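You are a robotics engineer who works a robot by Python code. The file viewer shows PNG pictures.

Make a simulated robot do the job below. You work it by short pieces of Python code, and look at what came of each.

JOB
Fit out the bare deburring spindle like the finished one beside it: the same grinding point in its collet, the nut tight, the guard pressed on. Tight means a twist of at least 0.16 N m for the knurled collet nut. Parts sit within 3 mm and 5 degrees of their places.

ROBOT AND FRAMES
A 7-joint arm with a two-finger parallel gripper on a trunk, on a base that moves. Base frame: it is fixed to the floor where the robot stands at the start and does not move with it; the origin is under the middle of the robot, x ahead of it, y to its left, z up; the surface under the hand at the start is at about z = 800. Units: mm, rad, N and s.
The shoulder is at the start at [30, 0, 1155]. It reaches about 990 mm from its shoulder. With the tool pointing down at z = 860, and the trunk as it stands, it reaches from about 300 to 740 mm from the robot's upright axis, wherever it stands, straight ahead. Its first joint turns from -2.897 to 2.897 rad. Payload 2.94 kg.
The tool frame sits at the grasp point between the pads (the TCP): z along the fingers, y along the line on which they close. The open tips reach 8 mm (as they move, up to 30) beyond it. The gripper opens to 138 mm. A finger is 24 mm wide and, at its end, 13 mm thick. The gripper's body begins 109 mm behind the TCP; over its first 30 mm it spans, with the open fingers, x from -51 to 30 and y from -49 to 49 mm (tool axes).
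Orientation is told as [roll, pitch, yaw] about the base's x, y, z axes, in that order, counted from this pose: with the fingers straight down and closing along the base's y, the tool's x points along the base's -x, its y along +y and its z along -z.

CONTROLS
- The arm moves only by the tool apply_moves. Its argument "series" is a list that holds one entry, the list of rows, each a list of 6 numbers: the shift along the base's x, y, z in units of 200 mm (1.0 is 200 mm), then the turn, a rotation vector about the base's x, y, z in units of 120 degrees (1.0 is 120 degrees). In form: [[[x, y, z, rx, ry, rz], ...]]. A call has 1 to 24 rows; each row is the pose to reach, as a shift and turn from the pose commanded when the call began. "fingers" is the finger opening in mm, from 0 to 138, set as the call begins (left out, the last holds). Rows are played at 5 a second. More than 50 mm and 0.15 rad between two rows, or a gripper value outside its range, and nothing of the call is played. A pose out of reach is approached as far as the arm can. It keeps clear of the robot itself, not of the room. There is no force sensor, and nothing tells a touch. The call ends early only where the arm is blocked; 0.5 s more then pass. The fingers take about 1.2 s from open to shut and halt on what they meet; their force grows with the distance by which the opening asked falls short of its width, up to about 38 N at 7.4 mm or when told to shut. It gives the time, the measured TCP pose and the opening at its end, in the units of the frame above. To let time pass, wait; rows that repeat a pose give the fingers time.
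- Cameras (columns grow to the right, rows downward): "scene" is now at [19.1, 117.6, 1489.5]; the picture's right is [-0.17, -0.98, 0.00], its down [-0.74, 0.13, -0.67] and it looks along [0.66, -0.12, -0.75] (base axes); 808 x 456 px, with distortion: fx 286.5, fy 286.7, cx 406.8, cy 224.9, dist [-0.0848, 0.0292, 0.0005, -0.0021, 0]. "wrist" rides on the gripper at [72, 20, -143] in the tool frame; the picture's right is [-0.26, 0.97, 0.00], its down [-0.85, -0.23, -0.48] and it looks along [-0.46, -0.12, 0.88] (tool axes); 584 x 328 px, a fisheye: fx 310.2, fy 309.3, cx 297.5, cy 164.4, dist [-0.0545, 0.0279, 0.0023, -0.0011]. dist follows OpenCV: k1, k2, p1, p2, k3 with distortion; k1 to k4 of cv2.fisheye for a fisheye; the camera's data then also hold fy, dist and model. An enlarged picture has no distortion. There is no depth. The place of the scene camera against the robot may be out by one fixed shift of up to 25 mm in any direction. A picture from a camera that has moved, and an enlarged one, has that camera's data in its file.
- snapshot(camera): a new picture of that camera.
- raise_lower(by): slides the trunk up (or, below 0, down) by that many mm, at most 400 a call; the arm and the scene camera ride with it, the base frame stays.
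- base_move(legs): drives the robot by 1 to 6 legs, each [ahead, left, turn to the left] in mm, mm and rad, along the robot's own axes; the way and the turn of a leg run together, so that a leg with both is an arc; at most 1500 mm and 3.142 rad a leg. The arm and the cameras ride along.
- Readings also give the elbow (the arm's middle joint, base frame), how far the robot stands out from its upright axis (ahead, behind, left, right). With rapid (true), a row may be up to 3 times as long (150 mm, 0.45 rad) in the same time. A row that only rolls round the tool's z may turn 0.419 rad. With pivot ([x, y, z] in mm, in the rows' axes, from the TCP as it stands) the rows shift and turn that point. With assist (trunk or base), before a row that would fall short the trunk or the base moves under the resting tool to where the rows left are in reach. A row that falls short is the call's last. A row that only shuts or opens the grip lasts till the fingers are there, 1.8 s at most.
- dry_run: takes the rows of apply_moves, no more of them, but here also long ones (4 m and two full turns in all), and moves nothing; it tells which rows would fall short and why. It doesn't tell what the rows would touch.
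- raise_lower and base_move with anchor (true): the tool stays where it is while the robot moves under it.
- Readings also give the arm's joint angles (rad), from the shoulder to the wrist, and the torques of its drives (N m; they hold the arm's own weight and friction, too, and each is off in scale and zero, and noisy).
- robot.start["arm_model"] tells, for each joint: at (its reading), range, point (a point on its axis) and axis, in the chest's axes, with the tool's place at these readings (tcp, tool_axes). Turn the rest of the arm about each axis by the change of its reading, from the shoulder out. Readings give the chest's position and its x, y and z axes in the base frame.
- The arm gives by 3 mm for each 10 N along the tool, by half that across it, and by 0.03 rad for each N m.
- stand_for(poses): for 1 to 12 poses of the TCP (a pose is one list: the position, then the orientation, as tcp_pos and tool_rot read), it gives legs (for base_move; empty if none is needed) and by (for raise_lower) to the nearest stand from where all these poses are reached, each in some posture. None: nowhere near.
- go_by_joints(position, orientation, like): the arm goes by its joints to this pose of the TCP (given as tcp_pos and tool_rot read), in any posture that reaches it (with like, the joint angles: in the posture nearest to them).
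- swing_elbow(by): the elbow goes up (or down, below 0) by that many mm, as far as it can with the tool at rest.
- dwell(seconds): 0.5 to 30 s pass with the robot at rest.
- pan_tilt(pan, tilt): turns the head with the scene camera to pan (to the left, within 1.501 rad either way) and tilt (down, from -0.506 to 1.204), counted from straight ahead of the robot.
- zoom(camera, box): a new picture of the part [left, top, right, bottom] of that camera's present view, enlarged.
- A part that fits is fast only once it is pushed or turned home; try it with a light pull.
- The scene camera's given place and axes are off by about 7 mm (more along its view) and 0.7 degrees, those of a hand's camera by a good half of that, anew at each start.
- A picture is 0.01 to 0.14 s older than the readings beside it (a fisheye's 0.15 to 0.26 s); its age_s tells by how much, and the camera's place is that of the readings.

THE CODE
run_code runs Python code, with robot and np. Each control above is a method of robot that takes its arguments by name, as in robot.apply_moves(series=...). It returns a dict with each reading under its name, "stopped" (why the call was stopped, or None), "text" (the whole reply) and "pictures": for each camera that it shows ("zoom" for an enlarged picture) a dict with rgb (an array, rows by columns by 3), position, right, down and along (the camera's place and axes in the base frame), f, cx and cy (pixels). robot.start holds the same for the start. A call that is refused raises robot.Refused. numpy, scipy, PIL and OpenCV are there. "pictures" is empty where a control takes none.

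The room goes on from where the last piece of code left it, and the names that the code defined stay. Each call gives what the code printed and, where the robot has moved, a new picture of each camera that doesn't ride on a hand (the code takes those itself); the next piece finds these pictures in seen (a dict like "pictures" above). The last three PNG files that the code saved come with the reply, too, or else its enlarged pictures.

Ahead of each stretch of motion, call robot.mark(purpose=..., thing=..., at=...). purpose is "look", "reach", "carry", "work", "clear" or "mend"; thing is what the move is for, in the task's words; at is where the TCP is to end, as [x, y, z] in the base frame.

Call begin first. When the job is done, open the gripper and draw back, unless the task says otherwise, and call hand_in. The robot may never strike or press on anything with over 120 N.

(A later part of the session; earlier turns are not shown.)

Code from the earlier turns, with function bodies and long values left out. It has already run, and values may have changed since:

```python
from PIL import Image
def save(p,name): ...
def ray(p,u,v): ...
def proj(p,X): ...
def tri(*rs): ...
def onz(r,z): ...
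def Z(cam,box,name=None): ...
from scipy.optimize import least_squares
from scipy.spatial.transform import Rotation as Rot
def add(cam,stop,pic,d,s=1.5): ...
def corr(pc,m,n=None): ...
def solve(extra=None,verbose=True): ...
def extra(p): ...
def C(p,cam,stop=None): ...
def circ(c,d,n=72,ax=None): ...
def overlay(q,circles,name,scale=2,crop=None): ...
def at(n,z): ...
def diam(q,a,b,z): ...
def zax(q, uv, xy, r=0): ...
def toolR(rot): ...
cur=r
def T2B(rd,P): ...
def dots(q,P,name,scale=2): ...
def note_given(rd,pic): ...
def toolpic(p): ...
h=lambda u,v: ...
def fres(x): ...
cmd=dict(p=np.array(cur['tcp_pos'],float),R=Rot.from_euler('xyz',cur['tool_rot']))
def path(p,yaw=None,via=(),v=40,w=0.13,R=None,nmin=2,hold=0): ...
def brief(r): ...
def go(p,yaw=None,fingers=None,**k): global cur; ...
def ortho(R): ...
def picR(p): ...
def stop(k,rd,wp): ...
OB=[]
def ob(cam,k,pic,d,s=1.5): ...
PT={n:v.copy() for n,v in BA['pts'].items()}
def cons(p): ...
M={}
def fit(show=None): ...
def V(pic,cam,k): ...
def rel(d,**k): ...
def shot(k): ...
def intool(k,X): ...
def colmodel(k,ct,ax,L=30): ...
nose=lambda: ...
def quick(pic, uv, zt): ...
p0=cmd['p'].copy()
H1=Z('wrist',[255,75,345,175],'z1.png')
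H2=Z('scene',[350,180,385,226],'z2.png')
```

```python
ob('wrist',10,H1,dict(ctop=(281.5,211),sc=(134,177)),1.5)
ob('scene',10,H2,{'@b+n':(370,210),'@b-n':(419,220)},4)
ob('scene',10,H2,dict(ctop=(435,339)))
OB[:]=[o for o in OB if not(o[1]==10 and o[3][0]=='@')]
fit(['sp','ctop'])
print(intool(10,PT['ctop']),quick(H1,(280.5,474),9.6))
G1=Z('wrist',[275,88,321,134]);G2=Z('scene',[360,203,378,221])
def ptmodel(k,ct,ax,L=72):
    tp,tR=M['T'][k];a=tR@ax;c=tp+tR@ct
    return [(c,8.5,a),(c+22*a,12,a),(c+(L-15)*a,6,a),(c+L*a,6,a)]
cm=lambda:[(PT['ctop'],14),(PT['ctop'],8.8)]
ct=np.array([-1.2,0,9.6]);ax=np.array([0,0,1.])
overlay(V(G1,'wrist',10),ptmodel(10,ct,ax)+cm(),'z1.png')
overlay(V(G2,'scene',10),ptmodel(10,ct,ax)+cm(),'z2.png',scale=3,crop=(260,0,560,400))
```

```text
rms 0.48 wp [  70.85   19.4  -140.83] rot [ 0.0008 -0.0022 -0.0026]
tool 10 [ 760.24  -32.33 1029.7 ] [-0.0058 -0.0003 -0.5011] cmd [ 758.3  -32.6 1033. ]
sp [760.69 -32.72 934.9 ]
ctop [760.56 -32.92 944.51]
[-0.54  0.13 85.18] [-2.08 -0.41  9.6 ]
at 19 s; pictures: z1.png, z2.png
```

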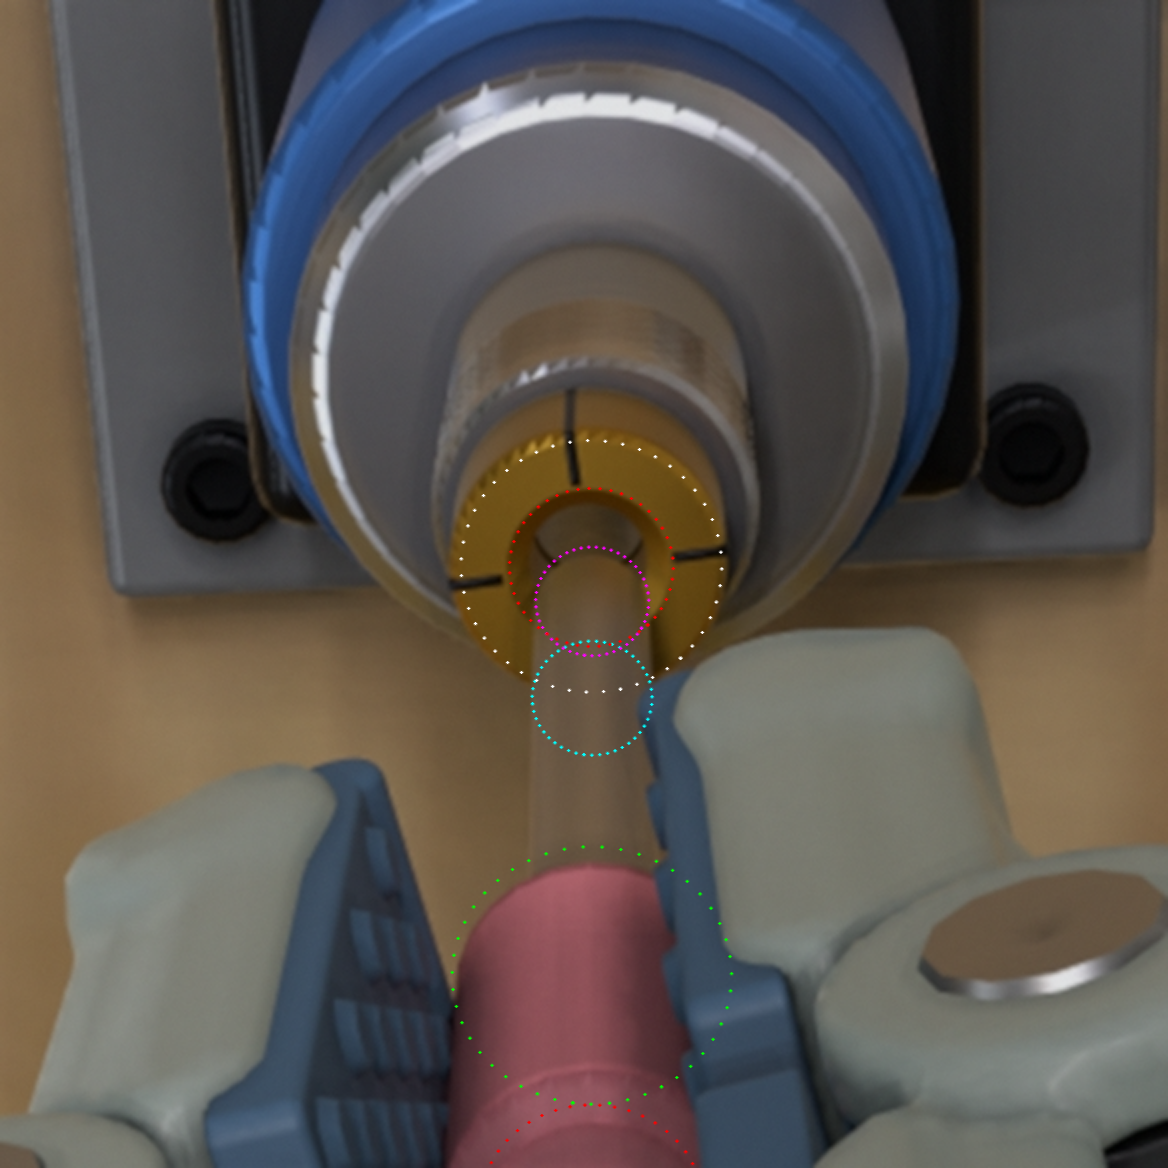

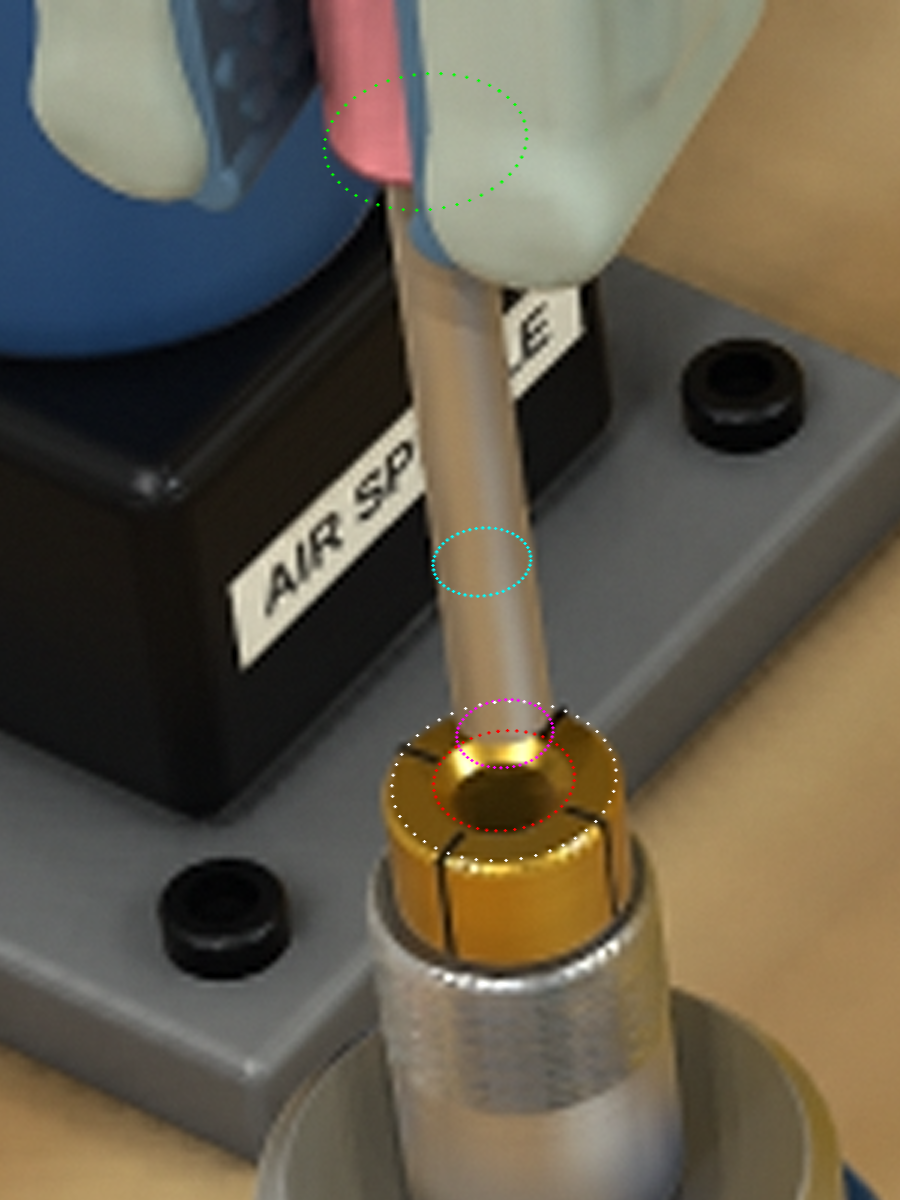

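```python
rel([-0.2,0.1,-12],v=5)
W11=shot(11)
G1=Z('wrist',[270,88,330,158],'z1.png');G2=Z('scene',[355,192,383,226],'z2.png')
```

```text
{'stopped': None, 'time_s': 20.1, 'tcp_pos': [758.7, -32.1, 1018.5], 'tool_rot': [-0.004, -0.001, -0.501], 'opening': 11.9, 'joint angles': [-0.288, 0.592, -0.077, 1.497, 0.047, 1.056, 0.705], 'joint torques': [-0.06, -13.26, -0.29, -5.8, -0.17, 0.14, 0.17], 'trunk travel left (down, up)': [-375.0, 79.0]}
at 20 s; pictures: scene, z1.png, z2.png
```

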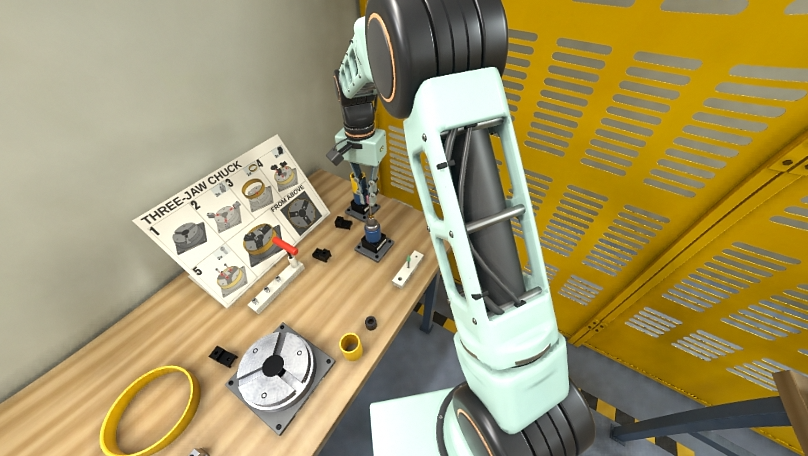

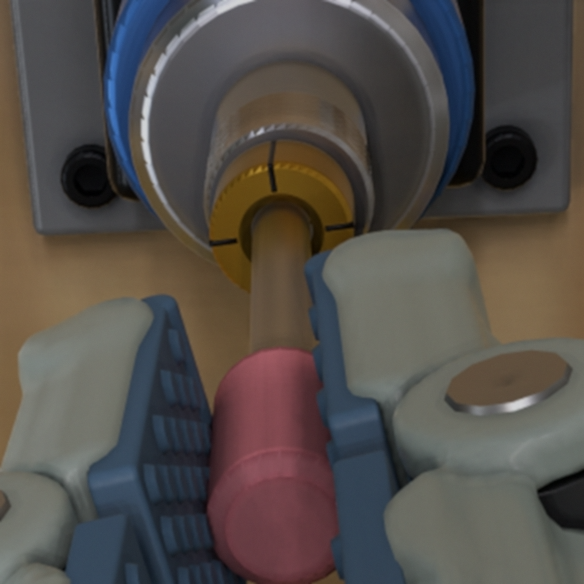

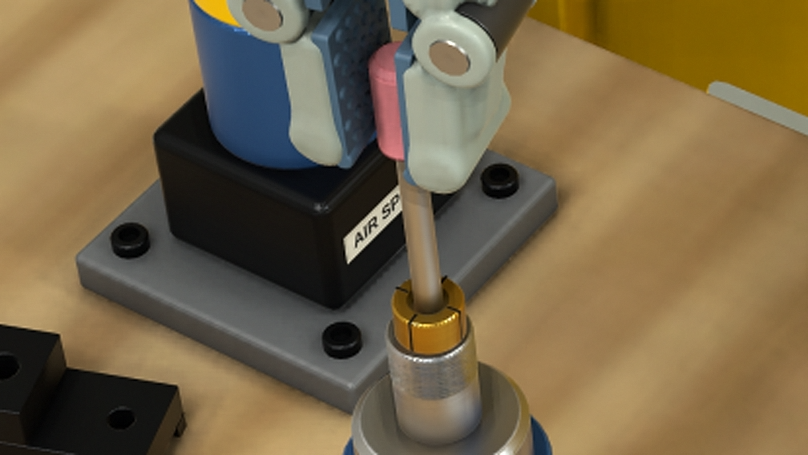

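```python
go([758.4,-32.6,987],v=8)
W12=shot(12)
G1=Z('wrist',[265,95,335,175],'z1.png');G2=Z('scene',[355,195,383,229])
p=np.r_[PT['sp'][:2],PT['ptop2'][2]]
overlay(V(G2,'scene',12),[(p,8.5),(p-[0,0,21.5],12)]+cm(),'z2.png')
```

```text
{'stopped': None, 'time_s': 21.5, 'tcp_pos': [758.6, -32.1, 990.6], 'tool_rot': [-0.004, -0.003, -0.501], 'opening': 11.9, 'joint angles': [-0.29, 0.63, -0.075, 1.525, 0.049, 0.99, 0.705], 'joint torques': [0.1, -9.9, -0.36, -3.12, -0.08, -0.25, 0.19], 'trunk travel left (down, up)': [-375.0, 79.0]}
at 22 s; pictures: scene, z1.png, z2.png
```

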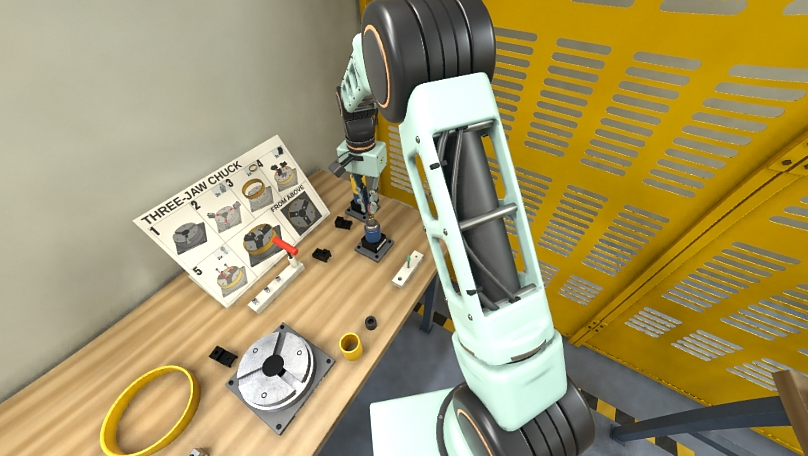

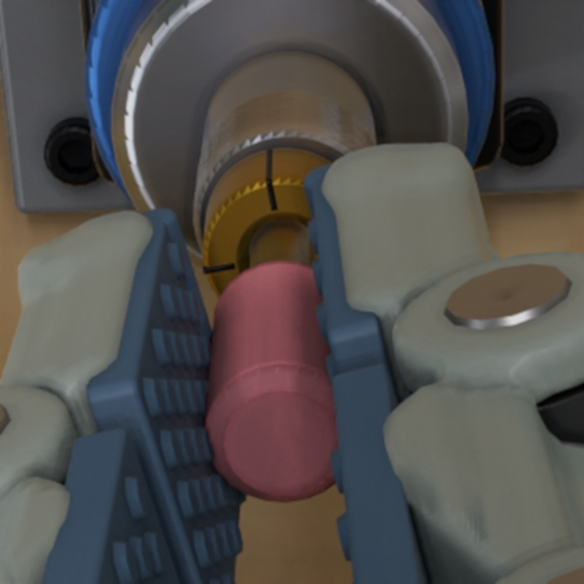

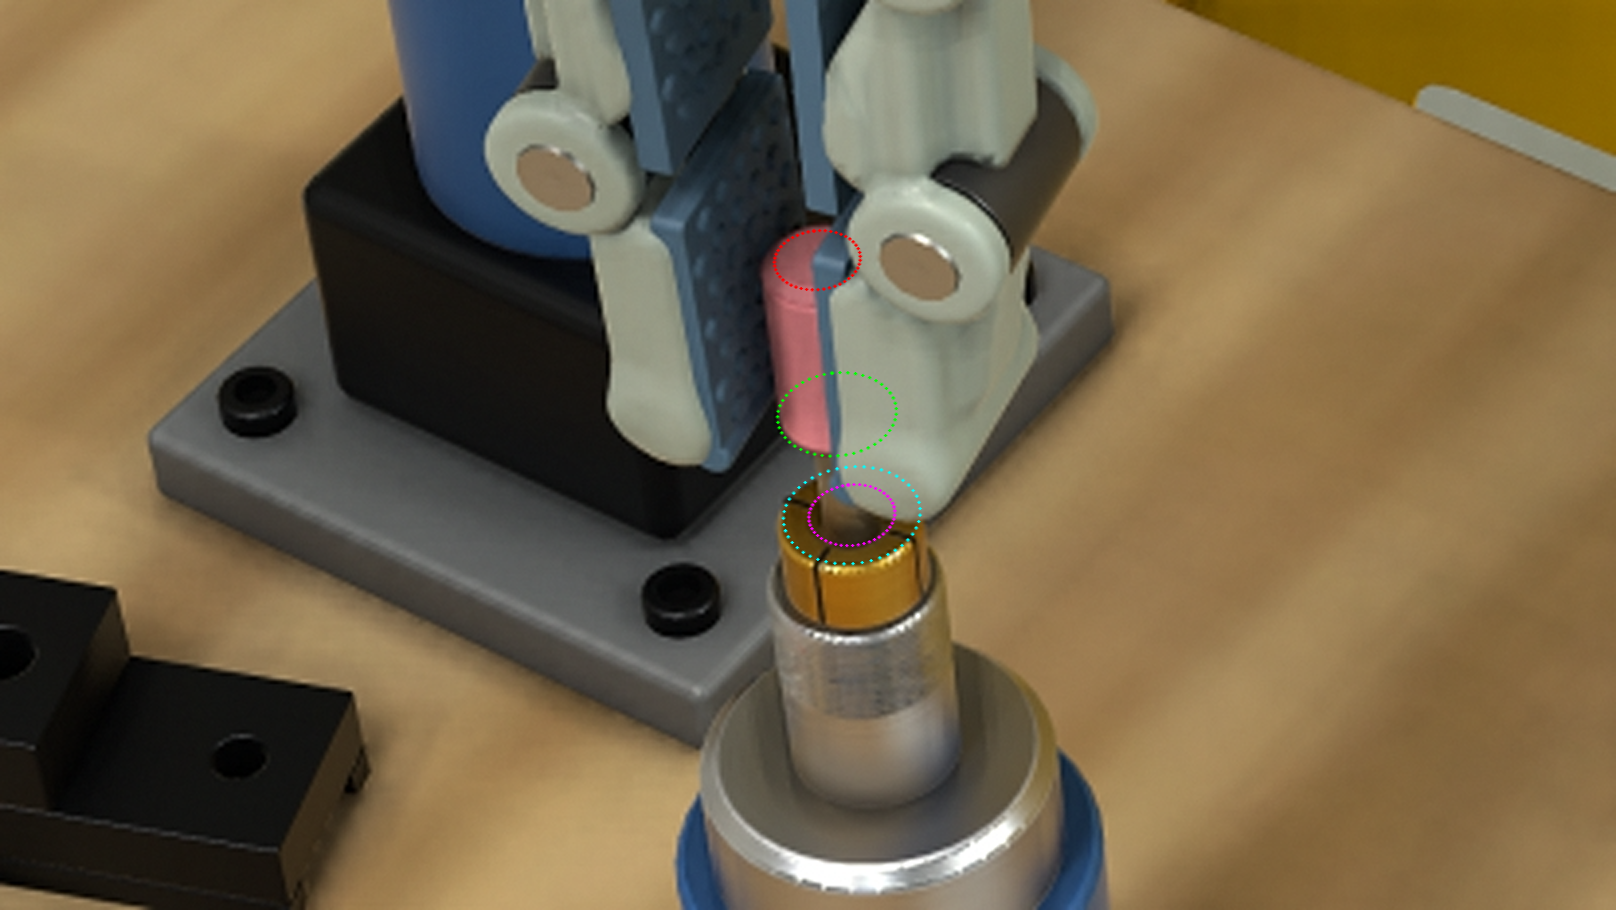

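```python
robot.mark(purpose='clear',thing='pink grinding point',at=[758,-33,1030])
rel([0,0,1.0],fingers=44,nmin=1)
cmd['R']=Rot.from_euler('xyz',[-0.002,-0.001,-0.5])
robot.mark(purpose='reach',thing='collet nut',at=[508,-1,834])
p0=cmd['p'].copy()
kw=dict(via=[p0+[0,0,55],[640,-16,1040],[507.5,-0.5,940]],v=40,w=0.148)
rows,_,_=path([507.5,-0.5,872],1.65,**kw);print(len(rows));print((np.array(rows)[:,:3]*200+p0).round(0)[:6],np.array(rows)[:6,5]*2.094)
d=robot.dry_run(series=[rows]);print(d['text'])
```

```text
{'stopped': None, 'time_s': 22.3, 'tcp_pos': [757.8, -32.5, 988.4], 'tool_rot': [-0.004, -0.003, -0.501], 'opening': 43.5, 'joint angles': [-0.29, 0.63, -0.075, 1.534, 0.049, 0.981, 0.705], 'joint torques': [0.31, -14.39, -0.04, -5.56, 0.02, 0.03, 0.1], 'trunk travel left (down, up)': [-375.0, 79.0]}
17
[[ 758.  -33.  998.]
 [ 758.  -33. 1018.]
 [ 743.  -30. 1036.]
 [ 719.  -27. 1041.]
 [ 695.  -24. 1041.]
 [ 670.  -20. 1038.]] [0.0558 0.1675 0.3071 0.4467 0.5863 0.7258]
every row is in reach
at 22 s; pictures: scene
```

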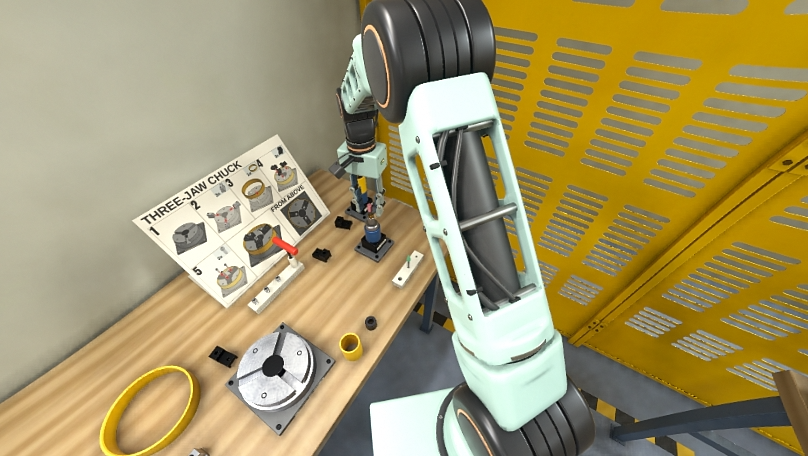

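```python
go([507.5,-0.5,872],1.65,**kw)
W13=shot(13)
Image.fromarray(W13['rgb']).resize((1168,656),Image.LANCZOS).save('s.png')
H1=Z('wrist',[245,70,355,190],'z1.png');H2=Z('scene',[335,160,395,245],'z2.png')
print([robot.snapshot(camera='wrist').get('joint torques') for _ in range(2)])
```

```text
{'stopped': None, 'time_s': 26.2, 'tcp_pos': [506.2, -0.8, 870.9], 'tool_rot': [0.004, -0.001, 1.652], 'opening': 43.5, 'joint angles': [-0.251, 0.457, 0.286, 2.386, -0.374, 0.34, -0.784], 'joint torques': [-0.13, -9.01, 1.05, -2.34, -0.04, 0.14, 0.12], 'trunk travel left (down, up)': [-375.0, 79.0]}
[None, None]
at 26 s; pictures: scene, s.png, z1.png, z2.png
```

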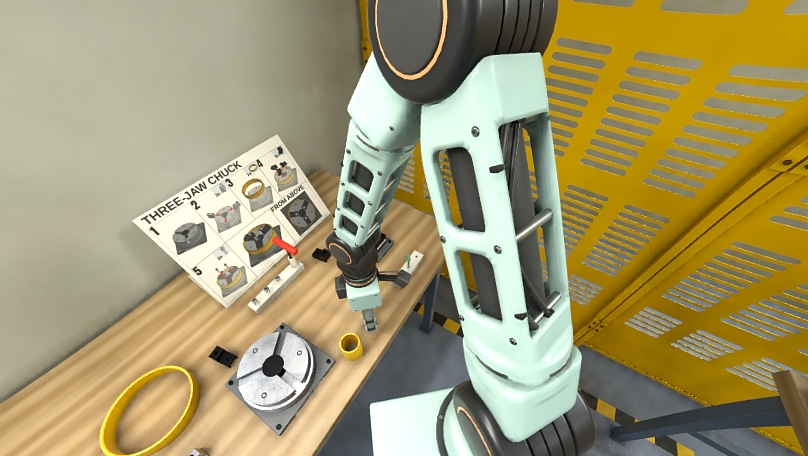

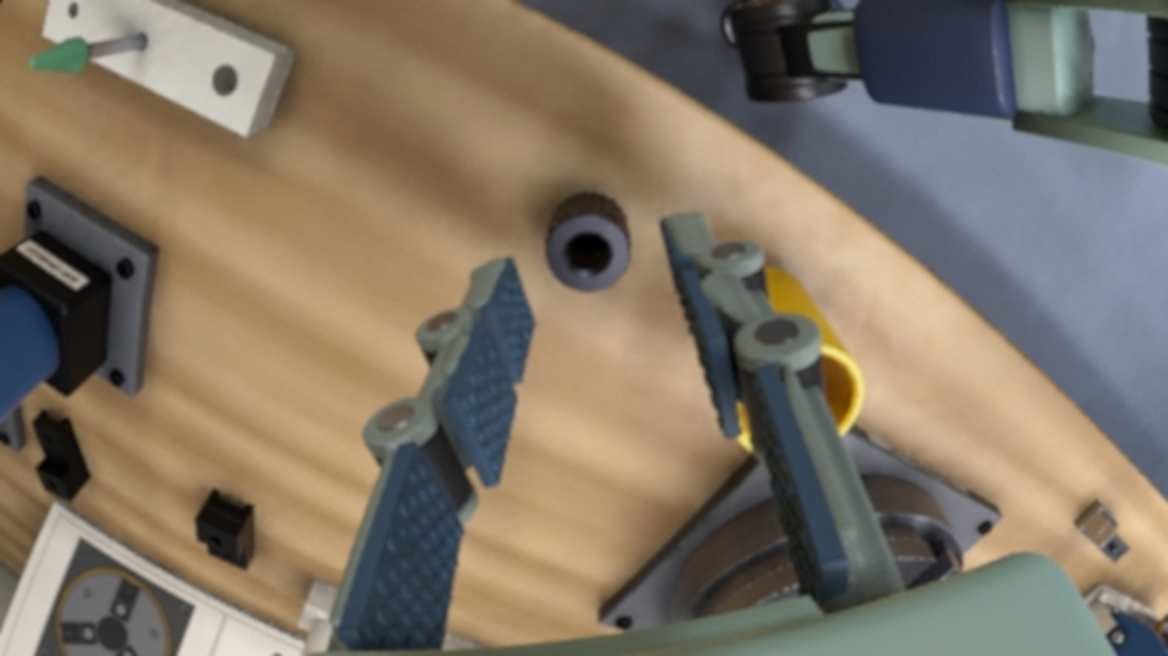

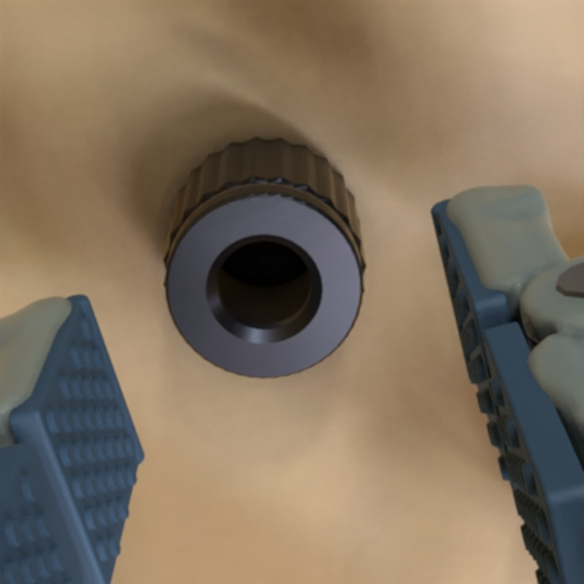

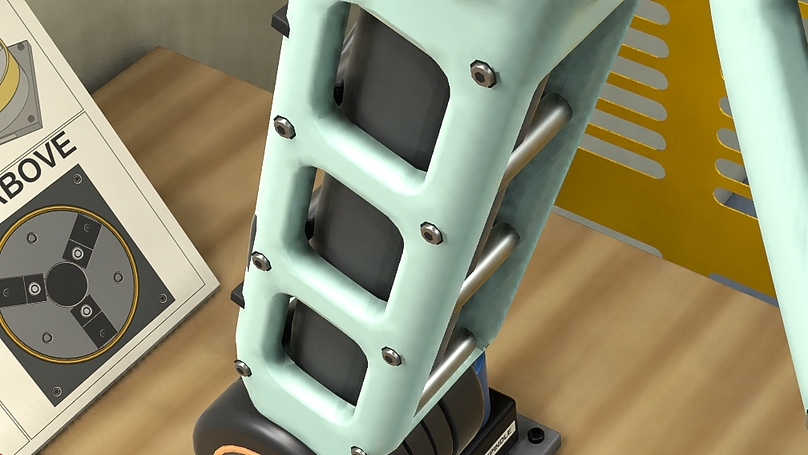

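```python
H2=Z('wrist',[5,5,155,85],'z1.png');H3=Z('wrist',[5,90,95,205],'z2.png')
ob('wrist',13,H1,dict(nut=(264.5,288.5)),1.5)
fit(['nut','sp','guard']);print(intool(13,PT['nut']))
for nm in ['ghole','gtip','h1','h2','phole']: print(nm,proj(V(H2,'wrist',13),PT[nm]).round(1))
for nm in ['sa','sb','sc']: print(nm,proj(V(H3,'wrist',13),PT[nm]).round(1))
n=PT['nut'];overlay(V(H1,'wrist',13),[(n,27),(n,16),(n-[0,0,1.2],13.6),(n-[0,0,25],28)],'z3.png',scale=3,crop=(140,110,400,400))
```

```text
rms 0.48 wp [  70.83   19.39 -140.86] rot [ 0.0009 -0.0023 -0.0032]
tool 13 [506.18  -0.05 871.43] [ 0.0033 -0.0017  1.6506] cmd [507.5  -0.5 872. ]
nut [508.42  -0.47 825.36]
sp [760.6  -32.72 934.8 ]
guard [448.98  48.78 860.08]
[ 0.68 -2.35 46.06]
ghole [[329.8 265.6]]
gtip [[ 98.3 237.5]]
h1 [[507.2 407.3]]
h2 [[527.9 325.7]]
phole [[171.7 179. ]]
sa [[415.5 258.4]]
sb [[391.5 446.8]]
sc [[101.7 121.7]]
at 26 s; pictures: z1.png, z2.png, z3.png
```

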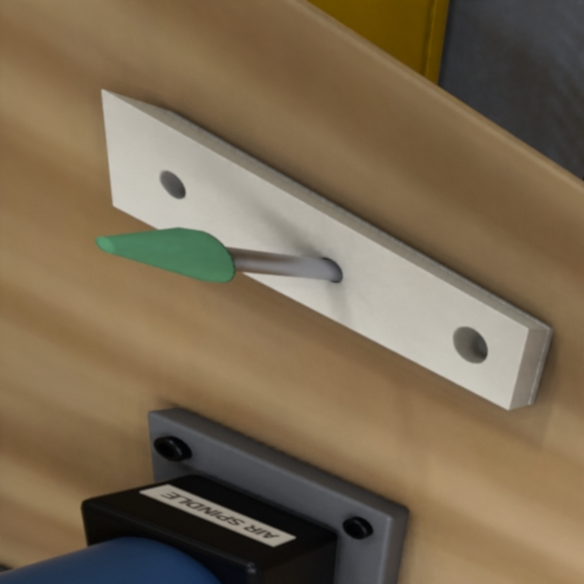

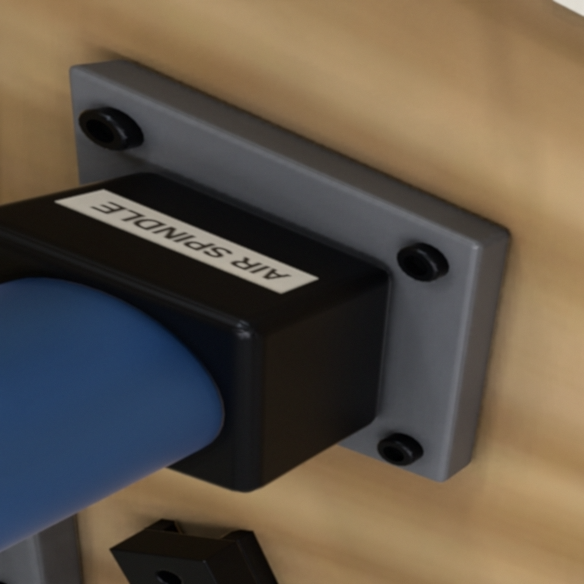

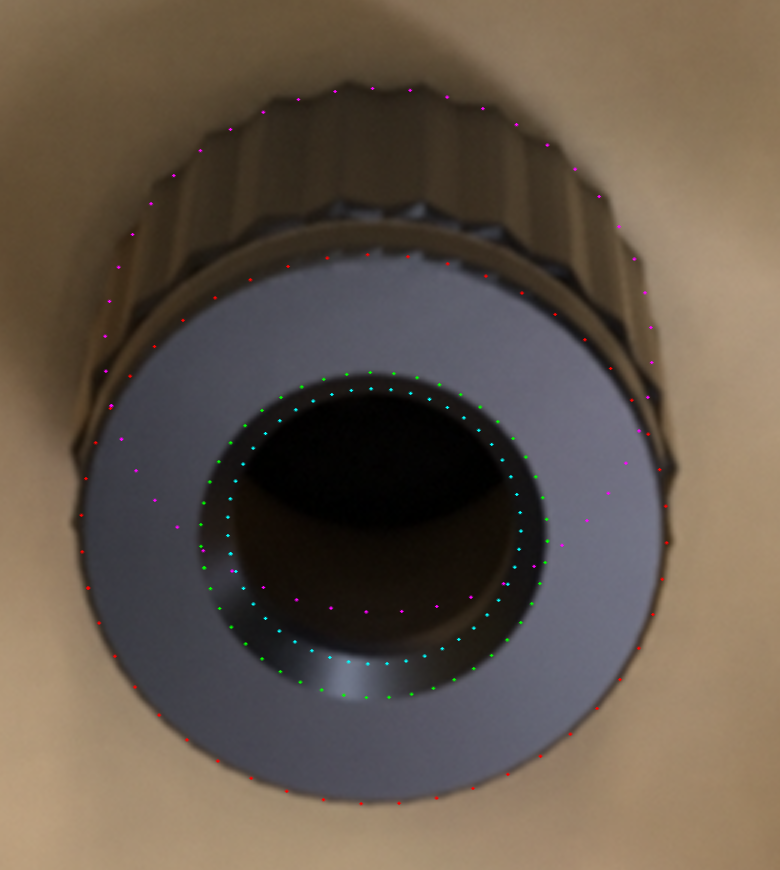

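```python
ob('wrist',13,H2,dict(ghole=(331,269.5),gtip=(102,243),h1=(510,410),h2=(529,328),phole=(173,184)),1.5)
ob('wrist',13,H3,dict(sa=(418,262),sb=(396,450),sc=(104,127)),1.5)
fit(['nut','sp','guard']);print(intool(13,PT['nut']))
d=PT['nut']-M['T'][13][0];print(d)
p0=cmd['p'].copy();dz=835-M['T'][13][0][2]
go(p0+[d[0],d[1],dz],via=[p0+[d[0],d[1],-12]],v=14)
W14=shot(14)
H1=Z('wrist',[245,85,355,195],'z1.png')
```

```text
rms 0.49 wp [  71.12   19.42 -141.15] rot [ 0.0003 -0.0021 -0.0025]
tool 13 [506.33  -0.4  871.48] [ 0.0034 -0.0018  1.6491] cmd [507.5  -0.5 872. ]
nut [508.65  -0.47 824.55]
sp [760.55 -32.57 935.07]
guard [448.97  48.95 859.76]
[ 0.34 -2.48 46.92]
[  2.3287  -0.068  -46.9256]
{'stopped': None, 'time_s': 27.3, 'tcp_pos': [510.3, -2.1, 834.3], 'tool_rot': [0.0, 0.002, 1.648], 'opening': 43.5, 'joint angles': [-0.344, 0.569, 0.18, 2.368, -0.443, 0.232, -0.719], 'joint torques': [0.16, -10.52, 0.68, -1.08, -0.03, -0.02, 0.08], 'trunk travel left (down, up)': [-375.0, 79.0]}
at 27 s; pictures: scene, z1.png
```

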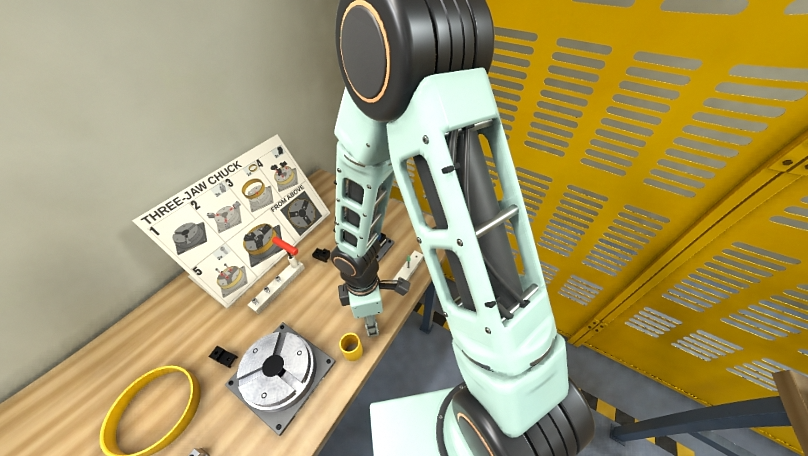

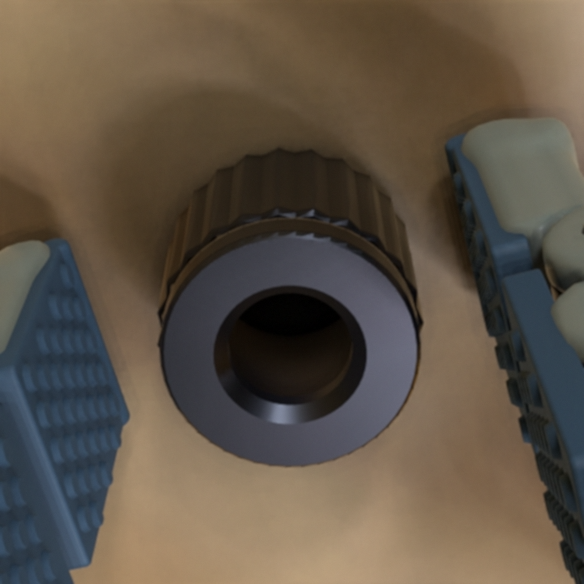

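```python
from scipy.ndimage import map_coordinates,gaussian_filter
def edges(q,c,d,ax=None,srch=0.6,ang=None,sign=0,n=90):
    g=gaussian_filter(q['rgb'].astype(float),(1,1,0));out=[]
    rr=np.linspace(-srch,srch,41)
    U=np.stack([proj(q,circ(c,d+2*r_,n=n+1,ax=ax))[:-1] for r_ in rr],1)
    cen=proj(q,c)[0]
    for u in U:
        a=np.degrees(np.arctan2(*(u[20]-cen)[::-1]))%360  # picture angle: 0 right, 90 down
        if ang and not any(lo<=a<=hi for lo,hi in ang): continue
        v=np.stack([map_coordinates(g[...,ch],[u[:,1],u[:,0]],order=1) for ch in range(3)],1)
        gr=np.gradient(v,axis=0);m=np.linalg.norm(gr,axis=1) if sign==0 else sign*gr.sum(1)
        i=int(np.argmax(m))
        if 0<i<40: out.append(u[i])
    return np.array(out)
def fitcirc(q,c,d,free='xyz',ax=None,it=2,**k):
    c=np.array(c,float)
    for _ in range(it):
        E=edges(q,c,d,ax=ax,**k);rays=[ray(q,*e) for e in E];D=np.array([r_[1] for r_ in rays]);o=rays[0][0]
        nrm=np.array([0,0,1.]) if ax is None else np.array(ax)/np.linalg.norm(ax)
        def f(x):
            cc=np.array([x[0],x[1],x[2] if free=='xyz' else c[2]]);dd=d if free=='xyz' else x[2]
            X=o+D*(((cc-o)@nrm)/(D@nrm))[:,None];return np.linalg.norm(X-cc,axis=1)-dd/2
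        s=least_squares(f,[c[0],c[1],c[2] if free=='xyz' else d],loss='cauchy',f_scale=.08)
        if free=='xyz': c=s.x
        else: c[:2]=s.x[:2];d=s.x[2]
    return c.round(2),round(d,3),len(E),round(float(np.median(np.abs(s.fun))),3)
q=V(H1,'tool',0);c0=quick(H1,(290,355),10)
for zt in (9,10,11): print(fitcirc(q,quick(H1,(290,355),zt),16,free='d'),fitcirc(q,quick(H1,(290,355),zt),27,free='d',ang=[(10,170)]))
ob('wrist',14,H1,dict(nut=(290,353.5)),1.5)
fit(['nut']);print(intool(14,PT['nut']))
```

```text
(array([0.54, 1.17, 9.  ]), np.float64(16.123), 90, 0.01) (array([0.84, 1.28, 9.  ]), np.float64(27.474), 39, 0.022)
(array([ 0.07,  1.05, 10.  ]), np.float64(16.229), 90, 0.009) (array([ 0.37,  1.16, 10.  ]), np.float64(27.651), 39, 0.022)
(array([-0.4 ,  0.93, 11.  ]), np.float64(16.336), 90, 0.009) (array([-0.09,  1.04, 11.  ]), np.float64(27.851), 39, 0.021)
rms 0.5 wp [  71.05   19.42 -141.05] rot [ 0.0004 -0.0021 -0.0028]
tool 14 [509.72  -0.59 834.59] [-0.0014  0.0017  1.6481] cmd [509.8287  -0.568  835.5249]
nut [508.68  -0.69 824.03]
[ 0.01  1.07 10.56]
at 27 s; pictures: none, as the robot has not moved
```

```python
rel([-0.8,0,0],fingers=24,nmin=1,hold=2)
assert 24.5<cur['opening']<29.5
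H0=Z('wrist',[245,85,355,195],'z3.png')
robot.mark(purpose='carry',thing='collet nut',at=[760.5,-32.6,968])
p0=cmd['p'].copy()
kw=dict(via=[p0+[0,0,90],[600,-12,1030],[759.5,-32.6,1052]],v=40,w=0.14)
rows,_,_=path([759.5,-32.6,1026],2.8,**kw);print(len(rows));print((np.array(rows)[:,:3]*200+p0).round(0))
print(robot.dry_run(series=[rows])['text'])
```

```text
{'stopped': None, 'time_s': 28.5, 'tcp_pos': [509.3, -1.8, 833.3], 'tool_rot': [0.0, 0.002, 1.648], 'opening': 28.8, 'joint angles': [-0.347, 0.567, 0.178, 2.37, -0.443, 0.23, -0.716], 'joint torques': [0.18, -9.67, 1.12, -1.5, 0.03, 0.12, 0.13], 'trunk travel left (down, up)': [-375.0, 79.0]}
12
[[ 509.   -1.  851.]
 [ 509.   -1.  881.]
 [ 517.   -2.  918.]
 [ 534.   -4.  952.]
 [ 558.   -7.  982.]
 [ 586.  -10. 1007.]
 [ 619.  -15. 1025.]
 [ 655.  -19. 1037.]
 [ 692.  -24. 1043.]
 [ 730.  -29. 1046.]
 [ 759.  -33. 1041.]
 [ 760.  -33. 1026.]]
every row is in reach
at 29 s; pictures: scene, z3.png
```

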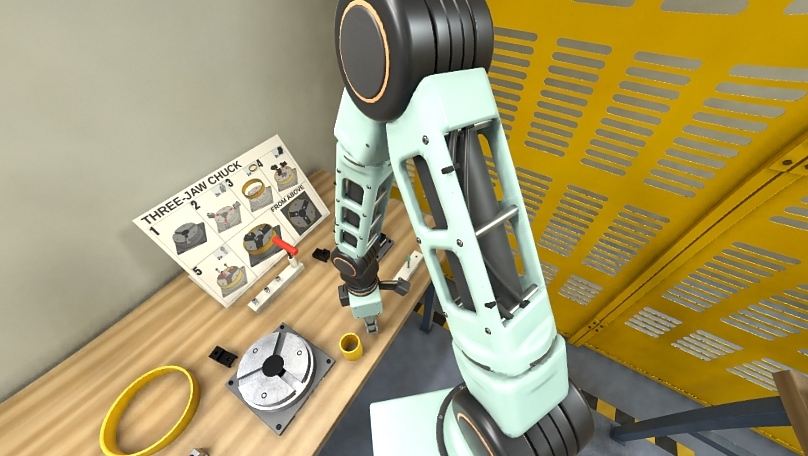

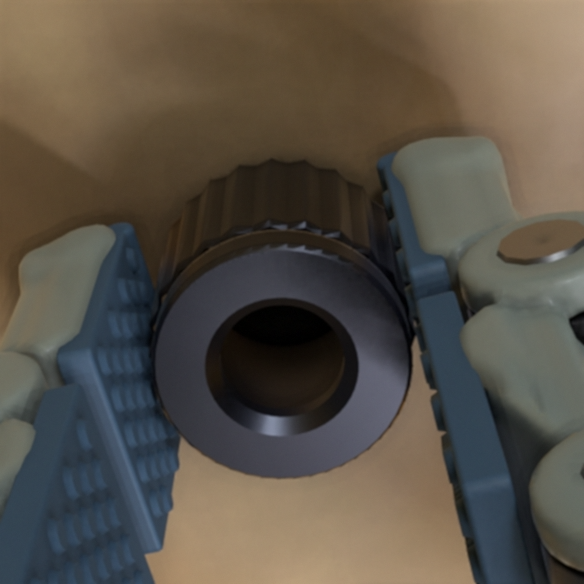

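```python
kw['v']=34
go([759.5,-32.6,1026],2.8,**kw)
W15=shot(15)
Image.fromarray(W15['rgb']).resize((1168,656),Image.LANCZOS).save('s.png')
H1=Z('wrist',[240,65,360,195],'z1.png');H2=Z('scene',[348,178,388,228],'z2.png')
```

```text
{'stopped': None, 'time_s': 31.7, 'tcp_pos': [759.8, -33.2, 1023.8], 'tool_rot': [0.001, 0.0, 2.8], 'opening': 28.8, 'joint angles': [0.188, 0.67, 0.635, 1.489, -0.424, 1.122, -2.271], 'joint torques': [0.23, -14.34, 3.59, -5.5, -0.05, -0.06, 0.15], 'trunk travel left (down, up)': [-375.0, 79.0]}
at 32 s; pictures: scene, s.png, z1.png, z2.png
```

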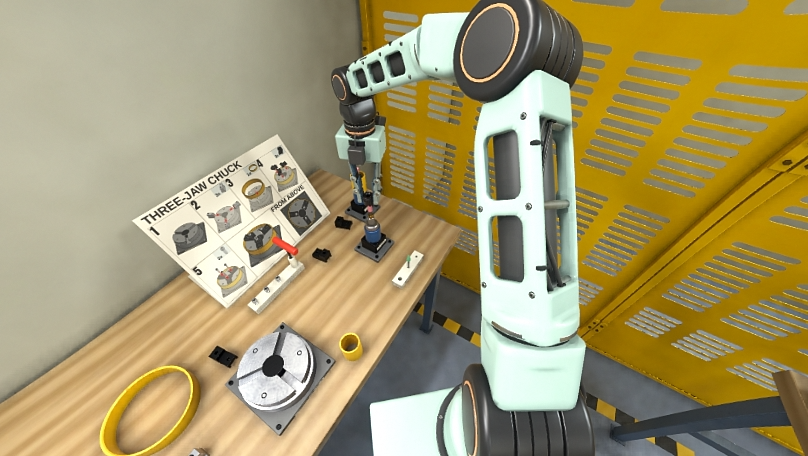

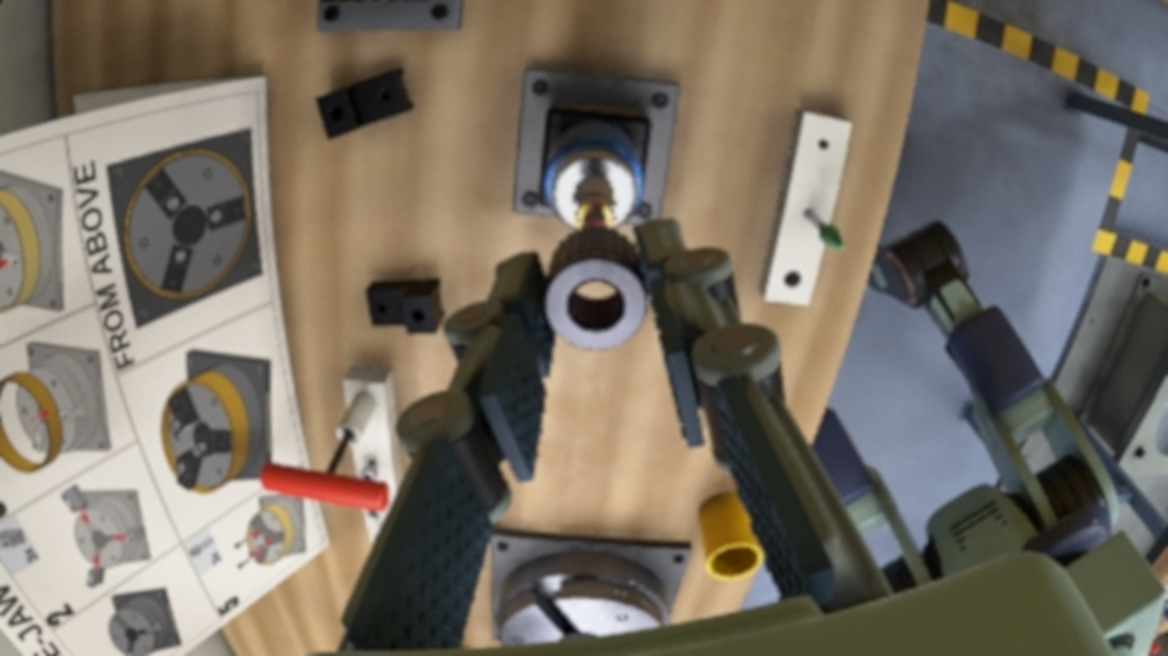

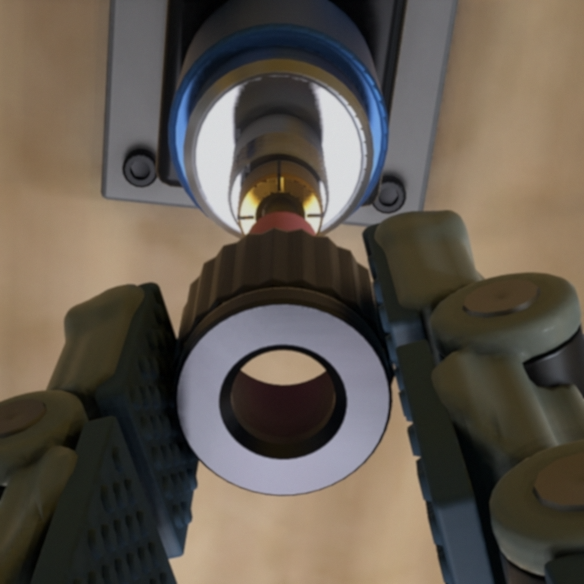

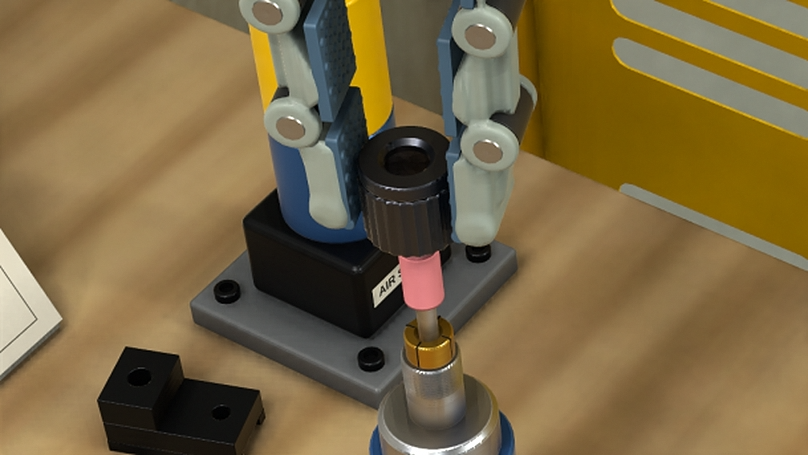

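```python
H3=Z('wrist',[250,25,350,125],'z1.png')
q=V(H1,'tool',0);print(fitcirc(q,quick(H1,(283.5,401),9.7),16.2))
ob('wrist',15,H1,dict(sb=(139,169),sa=(390,195),ctop=(281.5,216.5)),1.5)
PT['@nut']=np.array([0,0,9.7]);ob('wrist',15,H1,{'@nut':(283.5,400)},1.2);ob('scene',15,H2,{'@nut':(407,156),'ctop':(429,329)},1.5)
fit(['sp','ctop','@nut']);print(intool(15,PT['ctop']),intool(15,np.r_[PT['sp'][:2],980.4]))
def nutmodel(k,ct,ax=[0,0,1.]):
    tp,tR=M['T'][k];a=tR@np.array(ax);c=tp+tR@ct
    return [(c,16.2,a),(c,27.3,a),(c+24.5*a,28.5,a)]
p=np.r_[PT['sp'][:2],980.4]
G2=Z('scene',[356,190,382,218])
overlay(V(G2,'scene',15),nutmodel(15,PT['@nut'])+[(p-[0,0,21.5],12)]+cm(),'z2.png')
overlay(V(H1,'wrist',15),nutmodel(15,PT['@nut'])+[(p-[0,0,21.5],12)]+cm(),'z3.png',scale=3,crop=(140,120,430,510))
```

```text
(array([-0.91, -0.16,  9.87]), 16.2, 86, 0.009)
rms 0.5 wp [  71.05   19.36 -140.98] rot [ 0.0003 -0.0019 -0.0025]
tool 15 [ 759.35  -32.93 1024.13] [0.0007 0.0002 2.7998] cmd [ 759.5  -32.6 1026. ]
sp [760.41 -32.74 934.93]
ctop [760.12 -33.02 944.76]
@nut [0.06 0.2  8.58]
[ 0.74 -0.24 79.37] [ 0.93 -0.57 43.73]
at 32 s; pictures: z1.png, z2.png, z3.png
```

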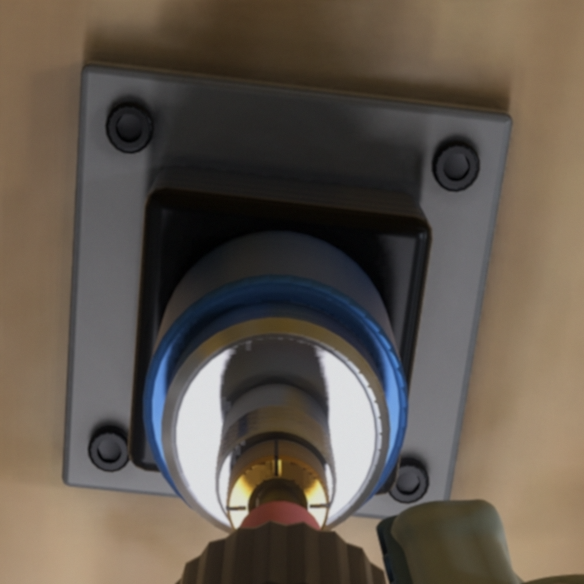

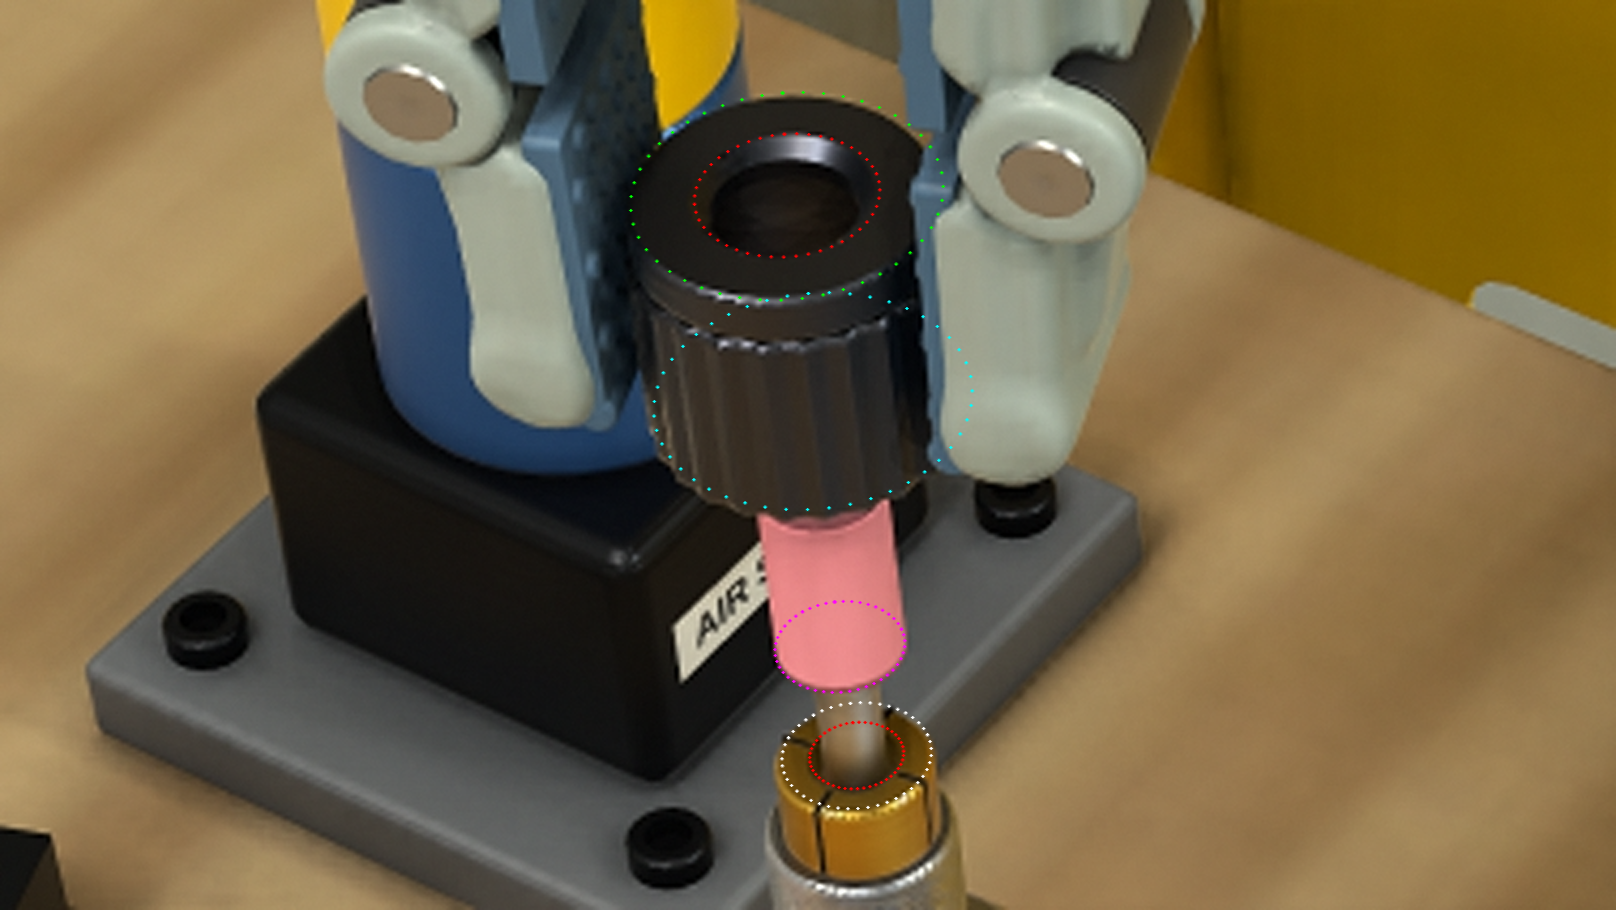

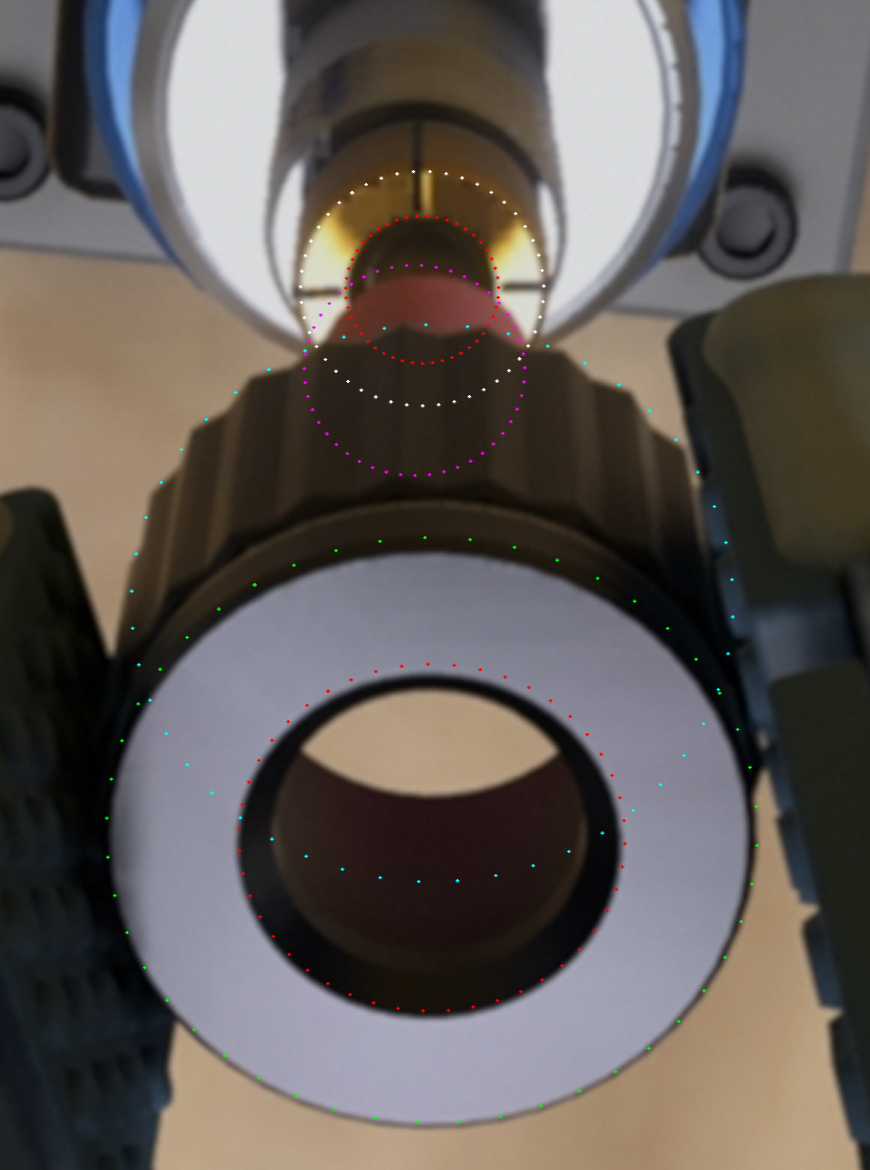

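```python
p0=cmd['p'].copy()
go(p0+[0.7,0.1,-38],via=[p0+[0.7,0.1,-8]],v=8)
W16=shot(16)
H1=Z('wrist',[250,75,350,185],'z1.png');H2=Z('scene',[354,192,386,230],'z2.png')
```

```text
{'stopped': None, 'time_s': 33.5, 'tcp_pos': [759.1, -33.7, 986.0], 'tool_rot': [0.001, -0.001, 2.798], 'opening': 28.8, 'joint angles': [0.176, 0.717, 0.613, 1.524, -0.454, 1.047, -2.248], 'joint torques': [0.36, -14.47, 3.56, -5.13, -0.08, -0.09, 0.14], 'trunk travel left (down, up)': [-375.0, 79.0]}
at 34 s; pictures: scene, z1.png, z2.png
```

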